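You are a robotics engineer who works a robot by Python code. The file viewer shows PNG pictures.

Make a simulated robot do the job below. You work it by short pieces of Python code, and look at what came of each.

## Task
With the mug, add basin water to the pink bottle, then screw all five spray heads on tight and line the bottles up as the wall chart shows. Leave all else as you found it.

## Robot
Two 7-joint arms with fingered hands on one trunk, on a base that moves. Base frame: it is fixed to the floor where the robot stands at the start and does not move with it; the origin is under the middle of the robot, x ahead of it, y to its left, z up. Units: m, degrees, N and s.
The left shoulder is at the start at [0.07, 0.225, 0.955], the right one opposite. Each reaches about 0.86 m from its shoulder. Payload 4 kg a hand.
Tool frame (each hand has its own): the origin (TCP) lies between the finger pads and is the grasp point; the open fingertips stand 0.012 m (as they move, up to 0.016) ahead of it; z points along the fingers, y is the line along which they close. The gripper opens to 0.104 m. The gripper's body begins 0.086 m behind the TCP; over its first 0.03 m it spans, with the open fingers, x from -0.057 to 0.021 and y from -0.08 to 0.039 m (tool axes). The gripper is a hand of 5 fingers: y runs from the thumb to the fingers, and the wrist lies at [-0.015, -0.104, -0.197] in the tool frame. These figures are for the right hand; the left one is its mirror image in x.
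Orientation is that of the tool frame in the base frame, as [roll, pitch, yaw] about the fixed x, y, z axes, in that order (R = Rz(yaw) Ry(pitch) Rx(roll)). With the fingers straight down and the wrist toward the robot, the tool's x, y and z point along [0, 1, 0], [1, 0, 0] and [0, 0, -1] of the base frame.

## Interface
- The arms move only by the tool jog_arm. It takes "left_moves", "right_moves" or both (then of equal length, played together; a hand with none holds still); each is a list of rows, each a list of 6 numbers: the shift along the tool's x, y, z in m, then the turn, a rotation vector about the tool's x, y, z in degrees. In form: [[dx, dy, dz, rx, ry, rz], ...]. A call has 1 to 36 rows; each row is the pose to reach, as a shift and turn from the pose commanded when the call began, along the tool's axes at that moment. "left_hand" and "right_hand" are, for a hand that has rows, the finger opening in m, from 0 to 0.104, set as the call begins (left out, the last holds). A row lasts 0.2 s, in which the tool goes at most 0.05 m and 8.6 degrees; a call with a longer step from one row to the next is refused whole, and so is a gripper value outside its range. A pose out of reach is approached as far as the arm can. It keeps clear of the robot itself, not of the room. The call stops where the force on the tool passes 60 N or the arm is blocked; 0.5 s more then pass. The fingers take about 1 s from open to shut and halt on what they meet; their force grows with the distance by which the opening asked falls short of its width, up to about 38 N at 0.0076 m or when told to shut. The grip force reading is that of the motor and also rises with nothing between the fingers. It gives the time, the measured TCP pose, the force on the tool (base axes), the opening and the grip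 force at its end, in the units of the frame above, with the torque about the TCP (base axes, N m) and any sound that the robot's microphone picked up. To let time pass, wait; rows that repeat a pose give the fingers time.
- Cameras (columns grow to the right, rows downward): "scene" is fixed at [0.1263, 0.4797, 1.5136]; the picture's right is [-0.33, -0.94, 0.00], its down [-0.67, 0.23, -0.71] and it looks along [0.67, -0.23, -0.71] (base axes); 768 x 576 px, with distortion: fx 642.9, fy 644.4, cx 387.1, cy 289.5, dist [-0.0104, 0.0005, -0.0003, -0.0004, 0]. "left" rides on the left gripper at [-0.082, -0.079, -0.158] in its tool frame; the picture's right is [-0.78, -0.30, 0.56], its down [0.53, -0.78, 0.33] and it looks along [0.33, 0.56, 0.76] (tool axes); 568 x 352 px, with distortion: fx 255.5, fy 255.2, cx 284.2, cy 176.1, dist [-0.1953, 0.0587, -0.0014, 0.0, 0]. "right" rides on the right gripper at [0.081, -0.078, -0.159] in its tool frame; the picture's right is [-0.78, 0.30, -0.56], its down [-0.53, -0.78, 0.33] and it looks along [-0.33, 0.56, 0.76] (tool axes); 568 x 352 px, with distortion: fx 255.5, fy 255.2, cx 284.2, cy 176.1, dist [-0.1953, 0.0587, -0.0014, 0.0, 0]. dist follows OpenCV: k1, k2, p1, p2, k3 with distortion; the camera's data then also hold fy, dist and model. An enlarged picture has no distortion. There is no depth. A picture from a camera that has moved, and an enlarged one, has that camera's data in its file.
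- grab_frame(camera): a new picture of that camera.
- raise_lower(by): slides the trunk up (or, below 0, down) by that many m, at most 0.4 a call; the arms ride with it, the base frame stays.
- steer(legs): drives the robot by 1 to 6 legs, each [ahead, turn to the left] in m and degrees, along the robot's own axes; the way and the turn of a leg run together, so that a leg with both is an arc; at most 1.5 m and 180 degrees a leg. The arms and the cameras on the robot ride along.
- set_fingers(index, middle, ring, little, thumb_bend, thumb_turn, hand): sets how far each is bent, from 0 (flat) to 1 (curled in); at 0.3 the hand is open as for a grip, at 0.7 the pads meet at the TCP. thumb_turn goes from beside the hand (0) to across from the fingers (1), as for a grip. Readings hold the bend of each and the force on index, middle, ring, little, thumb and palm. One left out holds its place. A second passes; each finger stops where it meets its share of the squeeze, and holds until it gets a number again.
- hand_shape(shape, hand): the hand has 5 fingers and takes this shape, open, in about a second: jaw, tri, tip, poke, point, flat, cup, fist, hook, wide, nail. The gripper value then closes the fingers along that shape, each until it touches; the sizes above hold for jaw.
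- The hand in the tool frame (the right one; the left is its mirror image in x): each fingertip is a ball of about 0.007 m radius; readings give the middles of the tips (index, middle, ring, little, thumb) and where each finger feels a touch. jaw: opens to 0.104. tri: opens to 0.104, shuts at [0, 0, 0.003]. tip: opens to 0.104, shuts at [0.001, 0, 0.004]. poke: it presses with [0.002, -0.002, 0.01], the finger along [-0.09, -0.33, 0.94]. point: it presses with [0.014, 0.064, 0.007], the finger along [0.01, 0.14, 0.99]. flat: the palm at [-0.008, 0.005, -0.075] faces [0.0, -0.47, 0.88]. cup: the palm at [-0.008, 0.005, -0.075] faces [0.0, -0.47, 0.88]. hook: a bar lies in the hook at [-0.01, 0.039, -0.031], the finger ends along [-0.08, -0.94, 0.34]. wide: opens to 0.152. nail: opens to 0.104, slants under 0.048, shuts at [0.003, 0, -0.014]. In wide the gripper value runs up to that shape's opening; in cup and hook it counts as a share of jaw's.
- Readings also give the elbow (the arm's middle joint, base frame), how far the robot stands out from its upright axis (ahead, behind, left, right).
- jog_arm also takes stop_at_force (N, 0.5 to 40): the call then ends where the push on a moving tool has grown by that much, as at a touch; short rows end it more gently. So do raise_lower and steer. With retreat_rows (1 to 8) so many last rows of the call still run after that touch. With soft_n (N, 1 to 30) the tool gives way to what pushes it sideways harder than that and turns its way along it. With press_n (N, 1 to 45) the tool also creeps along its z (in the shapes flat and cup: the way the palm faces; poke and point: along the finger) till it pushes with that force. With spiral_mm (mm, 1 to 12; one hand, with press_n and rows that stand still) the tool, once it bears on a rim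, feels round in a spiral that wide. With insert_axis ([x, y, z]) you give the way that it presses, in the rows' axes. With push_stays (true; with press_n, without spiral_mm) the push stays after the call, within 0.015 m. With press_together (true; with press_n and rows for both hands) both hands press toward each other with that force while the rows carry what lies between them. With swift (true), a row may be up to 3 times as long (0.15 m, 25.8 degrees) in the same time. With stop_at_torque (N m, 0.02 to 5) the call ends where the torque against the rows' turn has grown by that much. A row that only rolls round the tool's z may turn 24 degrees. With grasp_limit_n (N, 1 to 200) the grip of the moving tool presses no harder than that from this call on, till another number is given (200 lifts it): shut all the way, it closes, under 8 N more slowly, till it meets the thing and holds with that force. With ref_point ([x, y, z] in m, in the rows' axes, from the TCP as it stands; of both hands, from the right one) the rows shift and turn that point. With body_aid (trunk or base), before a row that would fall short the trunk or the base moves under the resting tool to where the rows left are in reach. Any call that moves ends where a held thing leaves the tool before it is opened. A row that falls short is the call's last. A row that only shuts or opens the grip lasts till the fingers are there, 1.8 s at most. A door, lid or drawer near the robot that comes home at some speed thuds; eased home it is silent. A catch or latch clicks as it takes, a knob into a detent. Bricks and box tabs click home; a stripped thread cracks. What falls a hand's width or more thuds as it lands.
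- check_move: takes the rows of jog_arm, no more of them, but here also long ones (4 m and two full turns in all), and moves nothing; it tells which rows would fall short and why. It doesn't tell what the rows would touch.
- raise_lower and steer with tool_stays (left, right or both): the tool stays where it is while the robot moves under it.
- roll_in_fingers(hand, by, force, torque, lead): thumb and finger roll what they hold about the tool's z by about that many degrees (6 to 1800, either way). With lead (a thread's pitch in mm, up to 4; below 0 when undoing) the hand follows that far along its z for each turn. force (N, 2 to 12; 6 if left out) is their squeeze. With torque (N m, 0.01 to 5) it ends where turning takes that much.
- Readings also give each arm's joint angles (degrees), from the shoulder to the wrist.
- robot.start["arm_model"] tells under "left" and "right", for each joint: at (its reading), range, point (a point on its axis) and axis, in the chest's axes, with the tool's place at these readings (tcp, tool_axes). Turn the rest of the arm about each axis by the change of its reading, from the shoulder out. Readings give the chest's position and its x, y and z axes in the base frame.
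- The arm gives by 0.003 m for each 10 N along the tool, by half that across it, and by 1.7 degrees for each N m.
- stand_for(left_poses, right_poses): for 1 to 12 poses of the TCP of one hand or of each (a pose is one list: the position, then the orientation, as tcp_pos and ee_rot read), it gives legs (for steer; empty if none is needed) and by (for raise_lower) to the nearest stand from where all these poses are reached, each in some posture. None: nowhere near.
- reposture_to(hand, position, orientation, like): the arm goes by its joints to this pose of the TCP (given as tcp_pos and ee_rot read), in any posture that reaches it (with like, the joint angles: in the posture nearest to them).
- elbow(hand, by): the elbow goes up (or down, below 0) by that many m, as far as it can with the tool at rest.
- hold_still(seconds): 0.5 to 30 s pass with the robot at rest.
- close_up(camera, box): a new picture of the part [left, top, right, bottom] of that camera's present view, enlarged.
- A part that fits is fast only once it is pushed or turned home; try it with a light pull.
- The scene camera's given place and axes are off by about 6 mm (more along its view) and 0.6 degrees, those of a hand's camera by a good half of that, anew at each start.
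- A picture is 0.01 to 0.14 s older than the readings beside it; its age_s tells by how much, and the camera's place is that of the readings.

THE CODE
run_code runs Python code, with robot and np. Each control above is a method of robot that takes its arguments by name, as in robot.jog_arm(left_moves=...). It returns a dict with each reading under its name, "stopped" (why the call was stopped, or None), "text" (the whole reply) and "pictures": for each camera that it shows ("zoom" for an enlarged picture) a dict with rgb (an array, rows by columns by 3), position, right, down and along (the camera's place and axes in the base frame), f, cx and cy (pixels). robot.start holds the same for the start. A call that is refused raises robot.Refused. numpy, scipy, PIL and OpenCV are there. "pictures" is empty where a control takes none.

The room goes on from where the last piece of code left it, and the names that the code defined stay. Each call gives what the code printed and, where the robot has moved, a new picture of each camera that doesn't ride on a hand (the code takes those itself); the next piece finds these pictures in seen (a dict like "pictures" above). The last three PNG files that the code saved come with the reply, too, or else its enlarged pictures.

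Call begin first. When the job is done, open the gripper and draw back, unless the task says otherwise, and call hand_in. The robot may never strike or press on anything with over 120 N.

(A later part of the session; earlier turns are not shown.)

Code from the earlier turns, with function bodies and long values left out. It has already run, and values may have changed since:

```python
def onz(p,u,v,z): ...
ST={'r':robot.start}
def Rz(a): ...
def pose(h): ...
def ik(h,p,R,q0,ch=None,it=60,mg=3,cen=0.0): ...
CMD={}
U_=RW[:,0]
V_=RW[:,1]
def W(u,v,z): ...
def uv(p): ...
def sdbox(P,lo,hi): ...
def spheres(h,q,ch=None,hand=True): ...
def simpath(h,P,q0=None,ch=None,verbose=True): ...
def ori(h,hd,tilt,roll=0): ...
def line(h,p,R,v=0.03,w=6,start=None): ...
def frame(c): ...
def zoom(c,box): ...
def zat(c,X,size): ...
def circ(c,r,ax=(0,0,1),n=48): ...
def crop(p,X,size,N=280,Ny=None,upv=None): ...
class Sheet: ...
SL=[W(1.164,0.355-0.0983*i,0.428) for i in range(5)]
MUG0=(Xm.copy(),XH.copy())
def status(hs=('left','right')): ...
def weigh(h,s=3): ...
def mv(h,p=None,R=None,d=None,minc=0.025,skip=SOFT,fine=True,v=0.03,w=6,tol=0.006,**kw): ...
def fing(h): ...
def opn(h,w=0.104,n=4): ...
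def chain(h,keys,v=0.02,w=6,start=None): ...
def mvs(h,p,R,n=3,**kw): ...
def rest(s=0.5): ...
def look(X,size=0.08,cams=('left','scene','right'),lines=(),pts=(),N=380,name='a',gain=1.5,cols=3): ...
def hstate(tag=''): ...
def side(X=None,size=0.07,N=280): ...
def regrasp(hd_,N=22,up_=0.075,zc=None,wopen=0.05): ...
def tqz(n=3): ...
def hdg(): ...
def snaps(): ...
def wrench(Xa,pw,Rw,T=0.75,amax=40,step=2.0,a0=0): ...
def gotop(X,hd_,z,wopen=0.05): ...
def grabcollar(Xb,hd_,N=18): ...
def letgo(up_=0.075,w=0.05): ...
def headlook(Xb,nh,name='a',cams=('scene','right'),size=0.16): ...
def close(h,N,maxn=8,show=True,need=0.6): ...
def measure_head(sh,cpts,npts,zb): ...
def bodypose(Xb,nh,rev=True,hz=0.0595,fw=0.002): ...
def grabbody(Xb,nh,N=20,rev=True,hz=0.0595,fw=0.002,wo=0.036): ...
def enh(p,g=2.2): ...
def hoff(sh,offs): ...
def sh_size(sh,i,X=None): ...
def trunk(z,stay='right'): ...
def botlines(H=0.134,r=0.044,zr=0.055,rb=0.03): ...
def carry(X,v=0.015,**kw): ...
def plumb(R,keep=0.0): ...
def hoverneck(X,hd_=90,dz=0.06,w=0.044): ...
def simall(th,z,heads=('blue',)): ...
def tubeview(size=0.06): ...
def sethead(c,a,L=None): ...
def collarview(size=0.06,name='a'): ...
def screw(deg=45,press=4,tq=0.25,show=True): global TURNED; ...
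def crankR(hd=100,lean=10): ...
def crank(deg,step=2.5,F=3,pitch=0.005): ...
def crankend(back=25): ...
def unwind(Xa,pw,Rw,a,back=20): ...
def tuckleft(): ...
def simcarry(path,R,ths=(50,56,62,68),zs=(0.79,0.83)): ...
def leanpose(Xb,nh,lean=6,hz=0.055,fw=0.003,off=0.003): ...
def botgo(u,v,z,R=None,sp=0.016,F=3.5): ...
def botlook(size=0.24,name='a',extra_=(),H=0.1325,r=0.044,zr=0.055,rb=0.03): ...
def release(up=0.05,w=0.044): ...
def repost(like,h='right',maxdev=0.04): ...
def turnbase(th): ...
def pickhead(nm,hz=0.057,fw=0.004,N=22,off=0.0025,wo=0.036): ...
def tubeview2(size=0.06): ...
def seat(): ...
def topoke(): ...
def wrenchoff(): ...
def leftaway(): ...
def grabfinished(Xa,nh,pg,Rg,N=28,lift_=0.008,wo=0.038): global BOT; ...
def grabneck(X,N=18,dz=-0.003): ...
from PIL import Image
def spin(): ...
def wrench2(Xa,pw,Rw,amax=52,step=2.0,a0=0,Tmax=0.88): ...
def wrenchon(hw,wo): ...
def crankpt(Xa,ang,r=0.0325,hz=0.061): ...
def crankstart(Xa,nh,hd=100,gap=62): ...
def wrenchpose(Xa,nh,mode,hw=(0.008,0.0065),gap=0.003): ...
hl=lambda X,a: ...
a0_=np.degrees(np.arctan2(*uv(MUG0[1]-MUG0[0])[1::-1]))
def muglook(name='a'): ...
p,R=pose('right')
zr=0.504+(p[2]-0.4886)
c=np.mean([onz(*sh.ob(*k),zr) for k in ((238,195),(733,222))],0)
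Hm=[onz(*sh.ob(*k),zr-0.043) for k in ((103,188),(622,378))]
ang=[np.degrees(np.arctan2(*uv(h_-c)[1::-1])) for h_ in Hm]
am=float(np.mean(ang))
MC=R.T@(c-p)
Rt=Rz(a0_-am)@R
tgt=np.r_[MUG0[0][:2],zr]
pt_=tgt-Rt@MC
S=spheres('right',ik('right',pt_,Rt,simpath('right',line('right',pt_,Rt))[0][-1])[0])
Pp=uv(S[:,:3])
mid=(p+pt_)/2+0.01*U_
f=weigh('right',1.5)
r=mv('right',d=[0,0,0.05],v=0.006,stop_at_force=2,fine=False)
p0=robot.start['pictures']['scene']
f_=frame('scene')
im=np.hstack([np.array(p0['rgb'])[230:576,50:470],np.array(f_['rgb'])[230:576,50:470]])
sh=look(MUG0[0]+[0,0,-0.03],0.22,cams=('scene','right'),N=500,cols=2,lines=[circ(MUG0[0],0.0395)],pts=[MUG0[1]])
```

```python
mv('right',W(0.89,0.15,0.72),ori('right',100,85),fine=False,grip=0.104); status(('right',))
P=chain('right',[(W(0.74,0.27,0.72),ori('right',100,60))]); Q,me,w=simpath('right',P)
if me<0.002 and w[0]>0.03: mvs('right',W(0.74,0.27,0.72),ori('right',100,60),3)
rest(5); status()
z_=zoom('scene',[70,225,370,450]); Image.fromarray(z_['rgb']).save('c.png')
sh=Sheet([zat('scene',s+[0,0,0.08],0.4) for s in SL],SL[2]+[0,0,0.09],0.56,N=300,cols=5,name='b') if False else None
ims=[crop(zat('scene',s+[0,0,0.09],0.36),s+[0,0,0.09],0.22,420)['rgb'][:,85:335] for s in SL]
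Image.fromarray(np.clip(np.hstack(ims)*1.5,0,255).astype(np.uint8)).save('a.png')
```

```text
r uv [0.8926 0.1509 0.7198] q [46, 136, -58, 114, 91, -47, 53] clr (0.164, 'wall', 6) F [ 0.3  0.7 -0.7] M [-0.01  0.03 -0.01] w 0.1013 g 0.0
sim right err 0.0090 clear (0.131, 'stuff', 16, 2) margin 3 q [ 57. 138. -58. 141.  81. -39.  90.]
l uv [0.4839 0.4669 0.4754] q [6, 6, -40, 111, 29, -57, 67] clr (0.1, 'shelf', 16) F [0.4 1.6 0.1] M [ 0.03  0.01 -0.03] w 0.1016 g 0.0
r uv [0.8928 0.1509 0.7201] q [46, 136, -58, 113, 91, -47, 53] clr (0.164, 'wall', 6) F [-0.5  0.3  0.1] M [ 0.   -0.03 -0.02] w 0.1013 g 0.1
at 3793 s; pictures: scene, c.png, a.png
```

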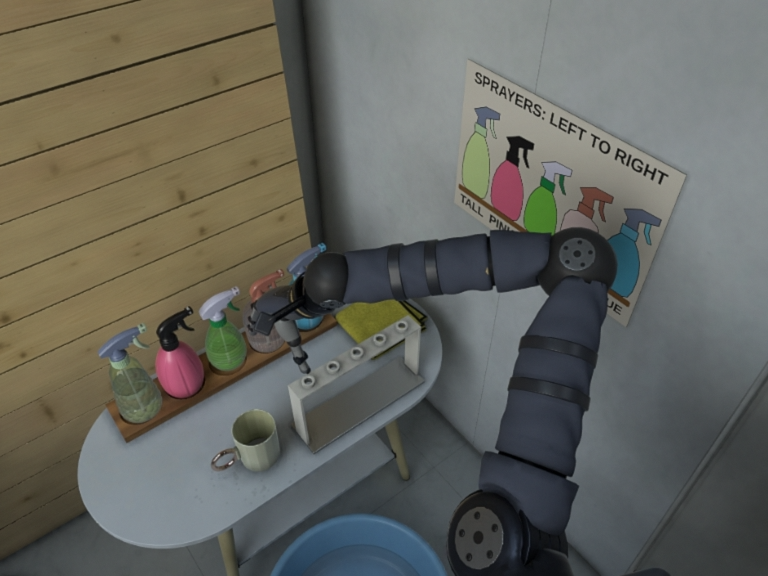

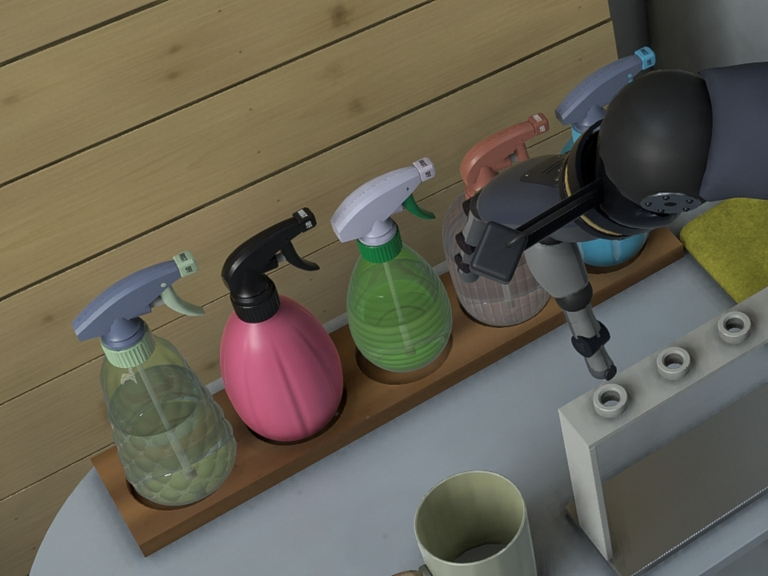

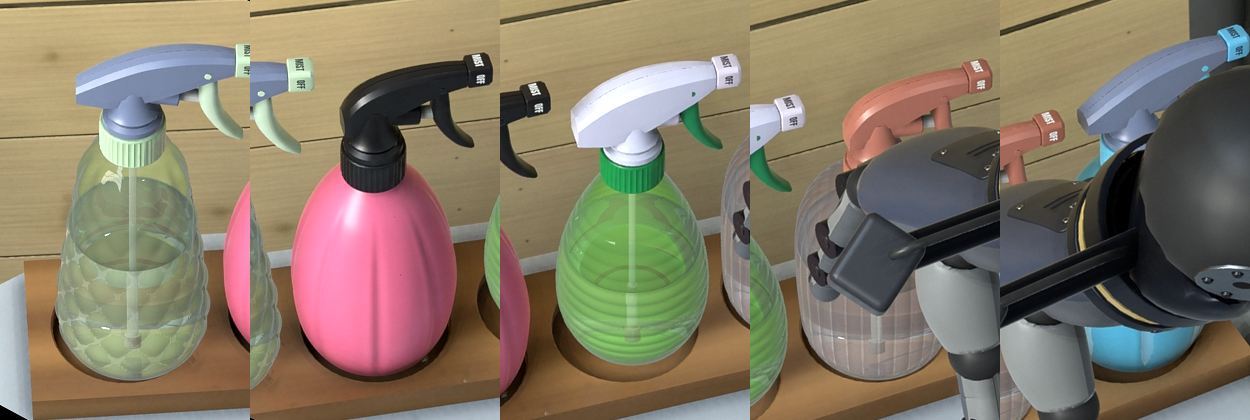

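```python
turnbase(50); status(('right',))
best=None
for tgt_,Rr in [(W(0.72,0.22,0.70),ori('right',95,70)),(W(0.72,0.25,0.68),ori('right',90,80)),(W(0.74,0.28,0.68),ori('right',85,85)),(W(0.75,0.2,0.68),ori('right',100,80))]:
    Q,me,w=simpath('right',chain('right',[(tgt_,Rr)]))
    if best is None and me<0.001 and w[0]>0.04: best=(tgt_,Rr)
if best: mvs('right',*best,3)
rest(3); status()
z_=zoom('scene',[70,225,370,450]); Image.fromarray(z_['rgb']).save('c.png')
```

```text
turnbase 3.142840122607411e-05 (0.123, 'wall', 6) (0.1, 'shelf', 16) [ 24. 114. -24. 110.  83. -59.  61.]
None [ 0.1931  0.1598 50.0986  0.8144]
r uv [0.8942 0.1518 0.7202] q [24, 113, -24, 110, 82, -60, 60] clr (0.124, 'wall', 6) F [ 0.2 -0.4  0.2] M [-0.01 -0.02  0.02] w 0.1013 g 0.0
sim right err 0.0164 clear (0.103, 'wall', 6, 9) margin 3 q [ 36. 114. -27. 141.  74. -63. 100.]
sim right err 0.0014 clear (0.123, 'wall', 6, 0) margin 3 q [ -6. 116.  11. 141.  70. -76. 116.]
sim right err 0.0002 clear (0.124, 'wall', 6, 0) margin 12 q [-21. 128.  21. 132.  77. -74. 121.]
sim right err 0.0002 clear (0.112, 'wall', 6, 6) margin 4 q [ 30. 117. -29. 140.  70. -61.  92.]
l uv [0.5547 0.3809 0.4767] q [6, 6, -39, 110, 29, -57, 67] clr (0.146, 'shelf', 13) F [ 0.6 -0.5 -0.8] M [-0.03 -0.01  0.04] w 0.1016 g 0.1
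r uv [0.7395 0.2807 0.6813] q [-21, 128, 21, 132, 77, -74, 121] clr (0.255, 'wall', 6) F [ 0.5 -0.8  0.5] M [ 0.02 -0.01  0.  ] w 0.1013 g 0.1
at 3807 s; pictures: scene, c.png
```

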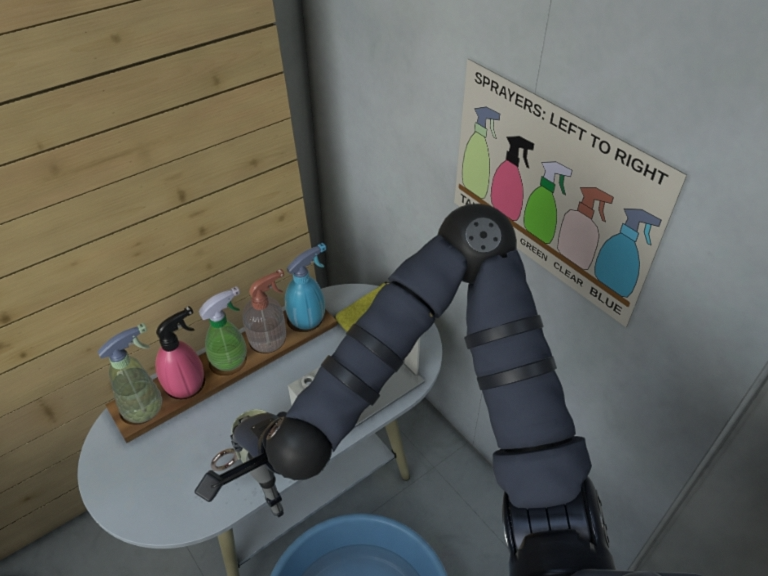

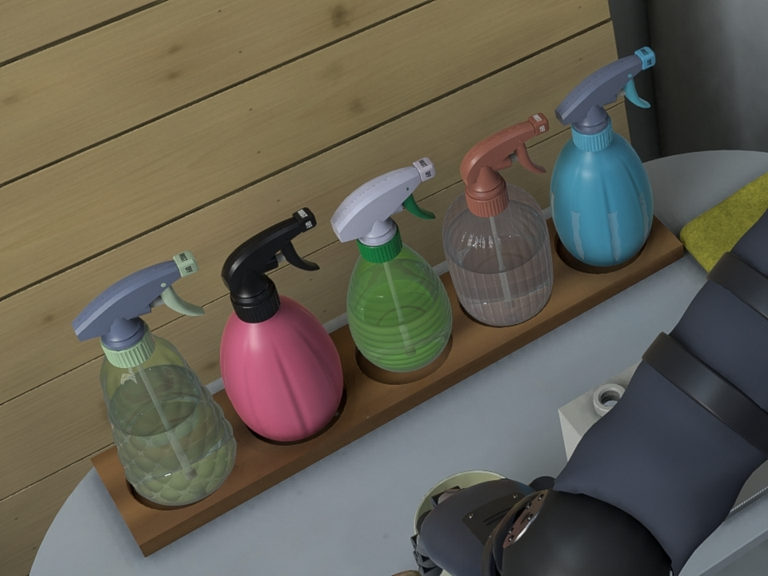

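Request:
hand_in()

```text
Handed in.
```

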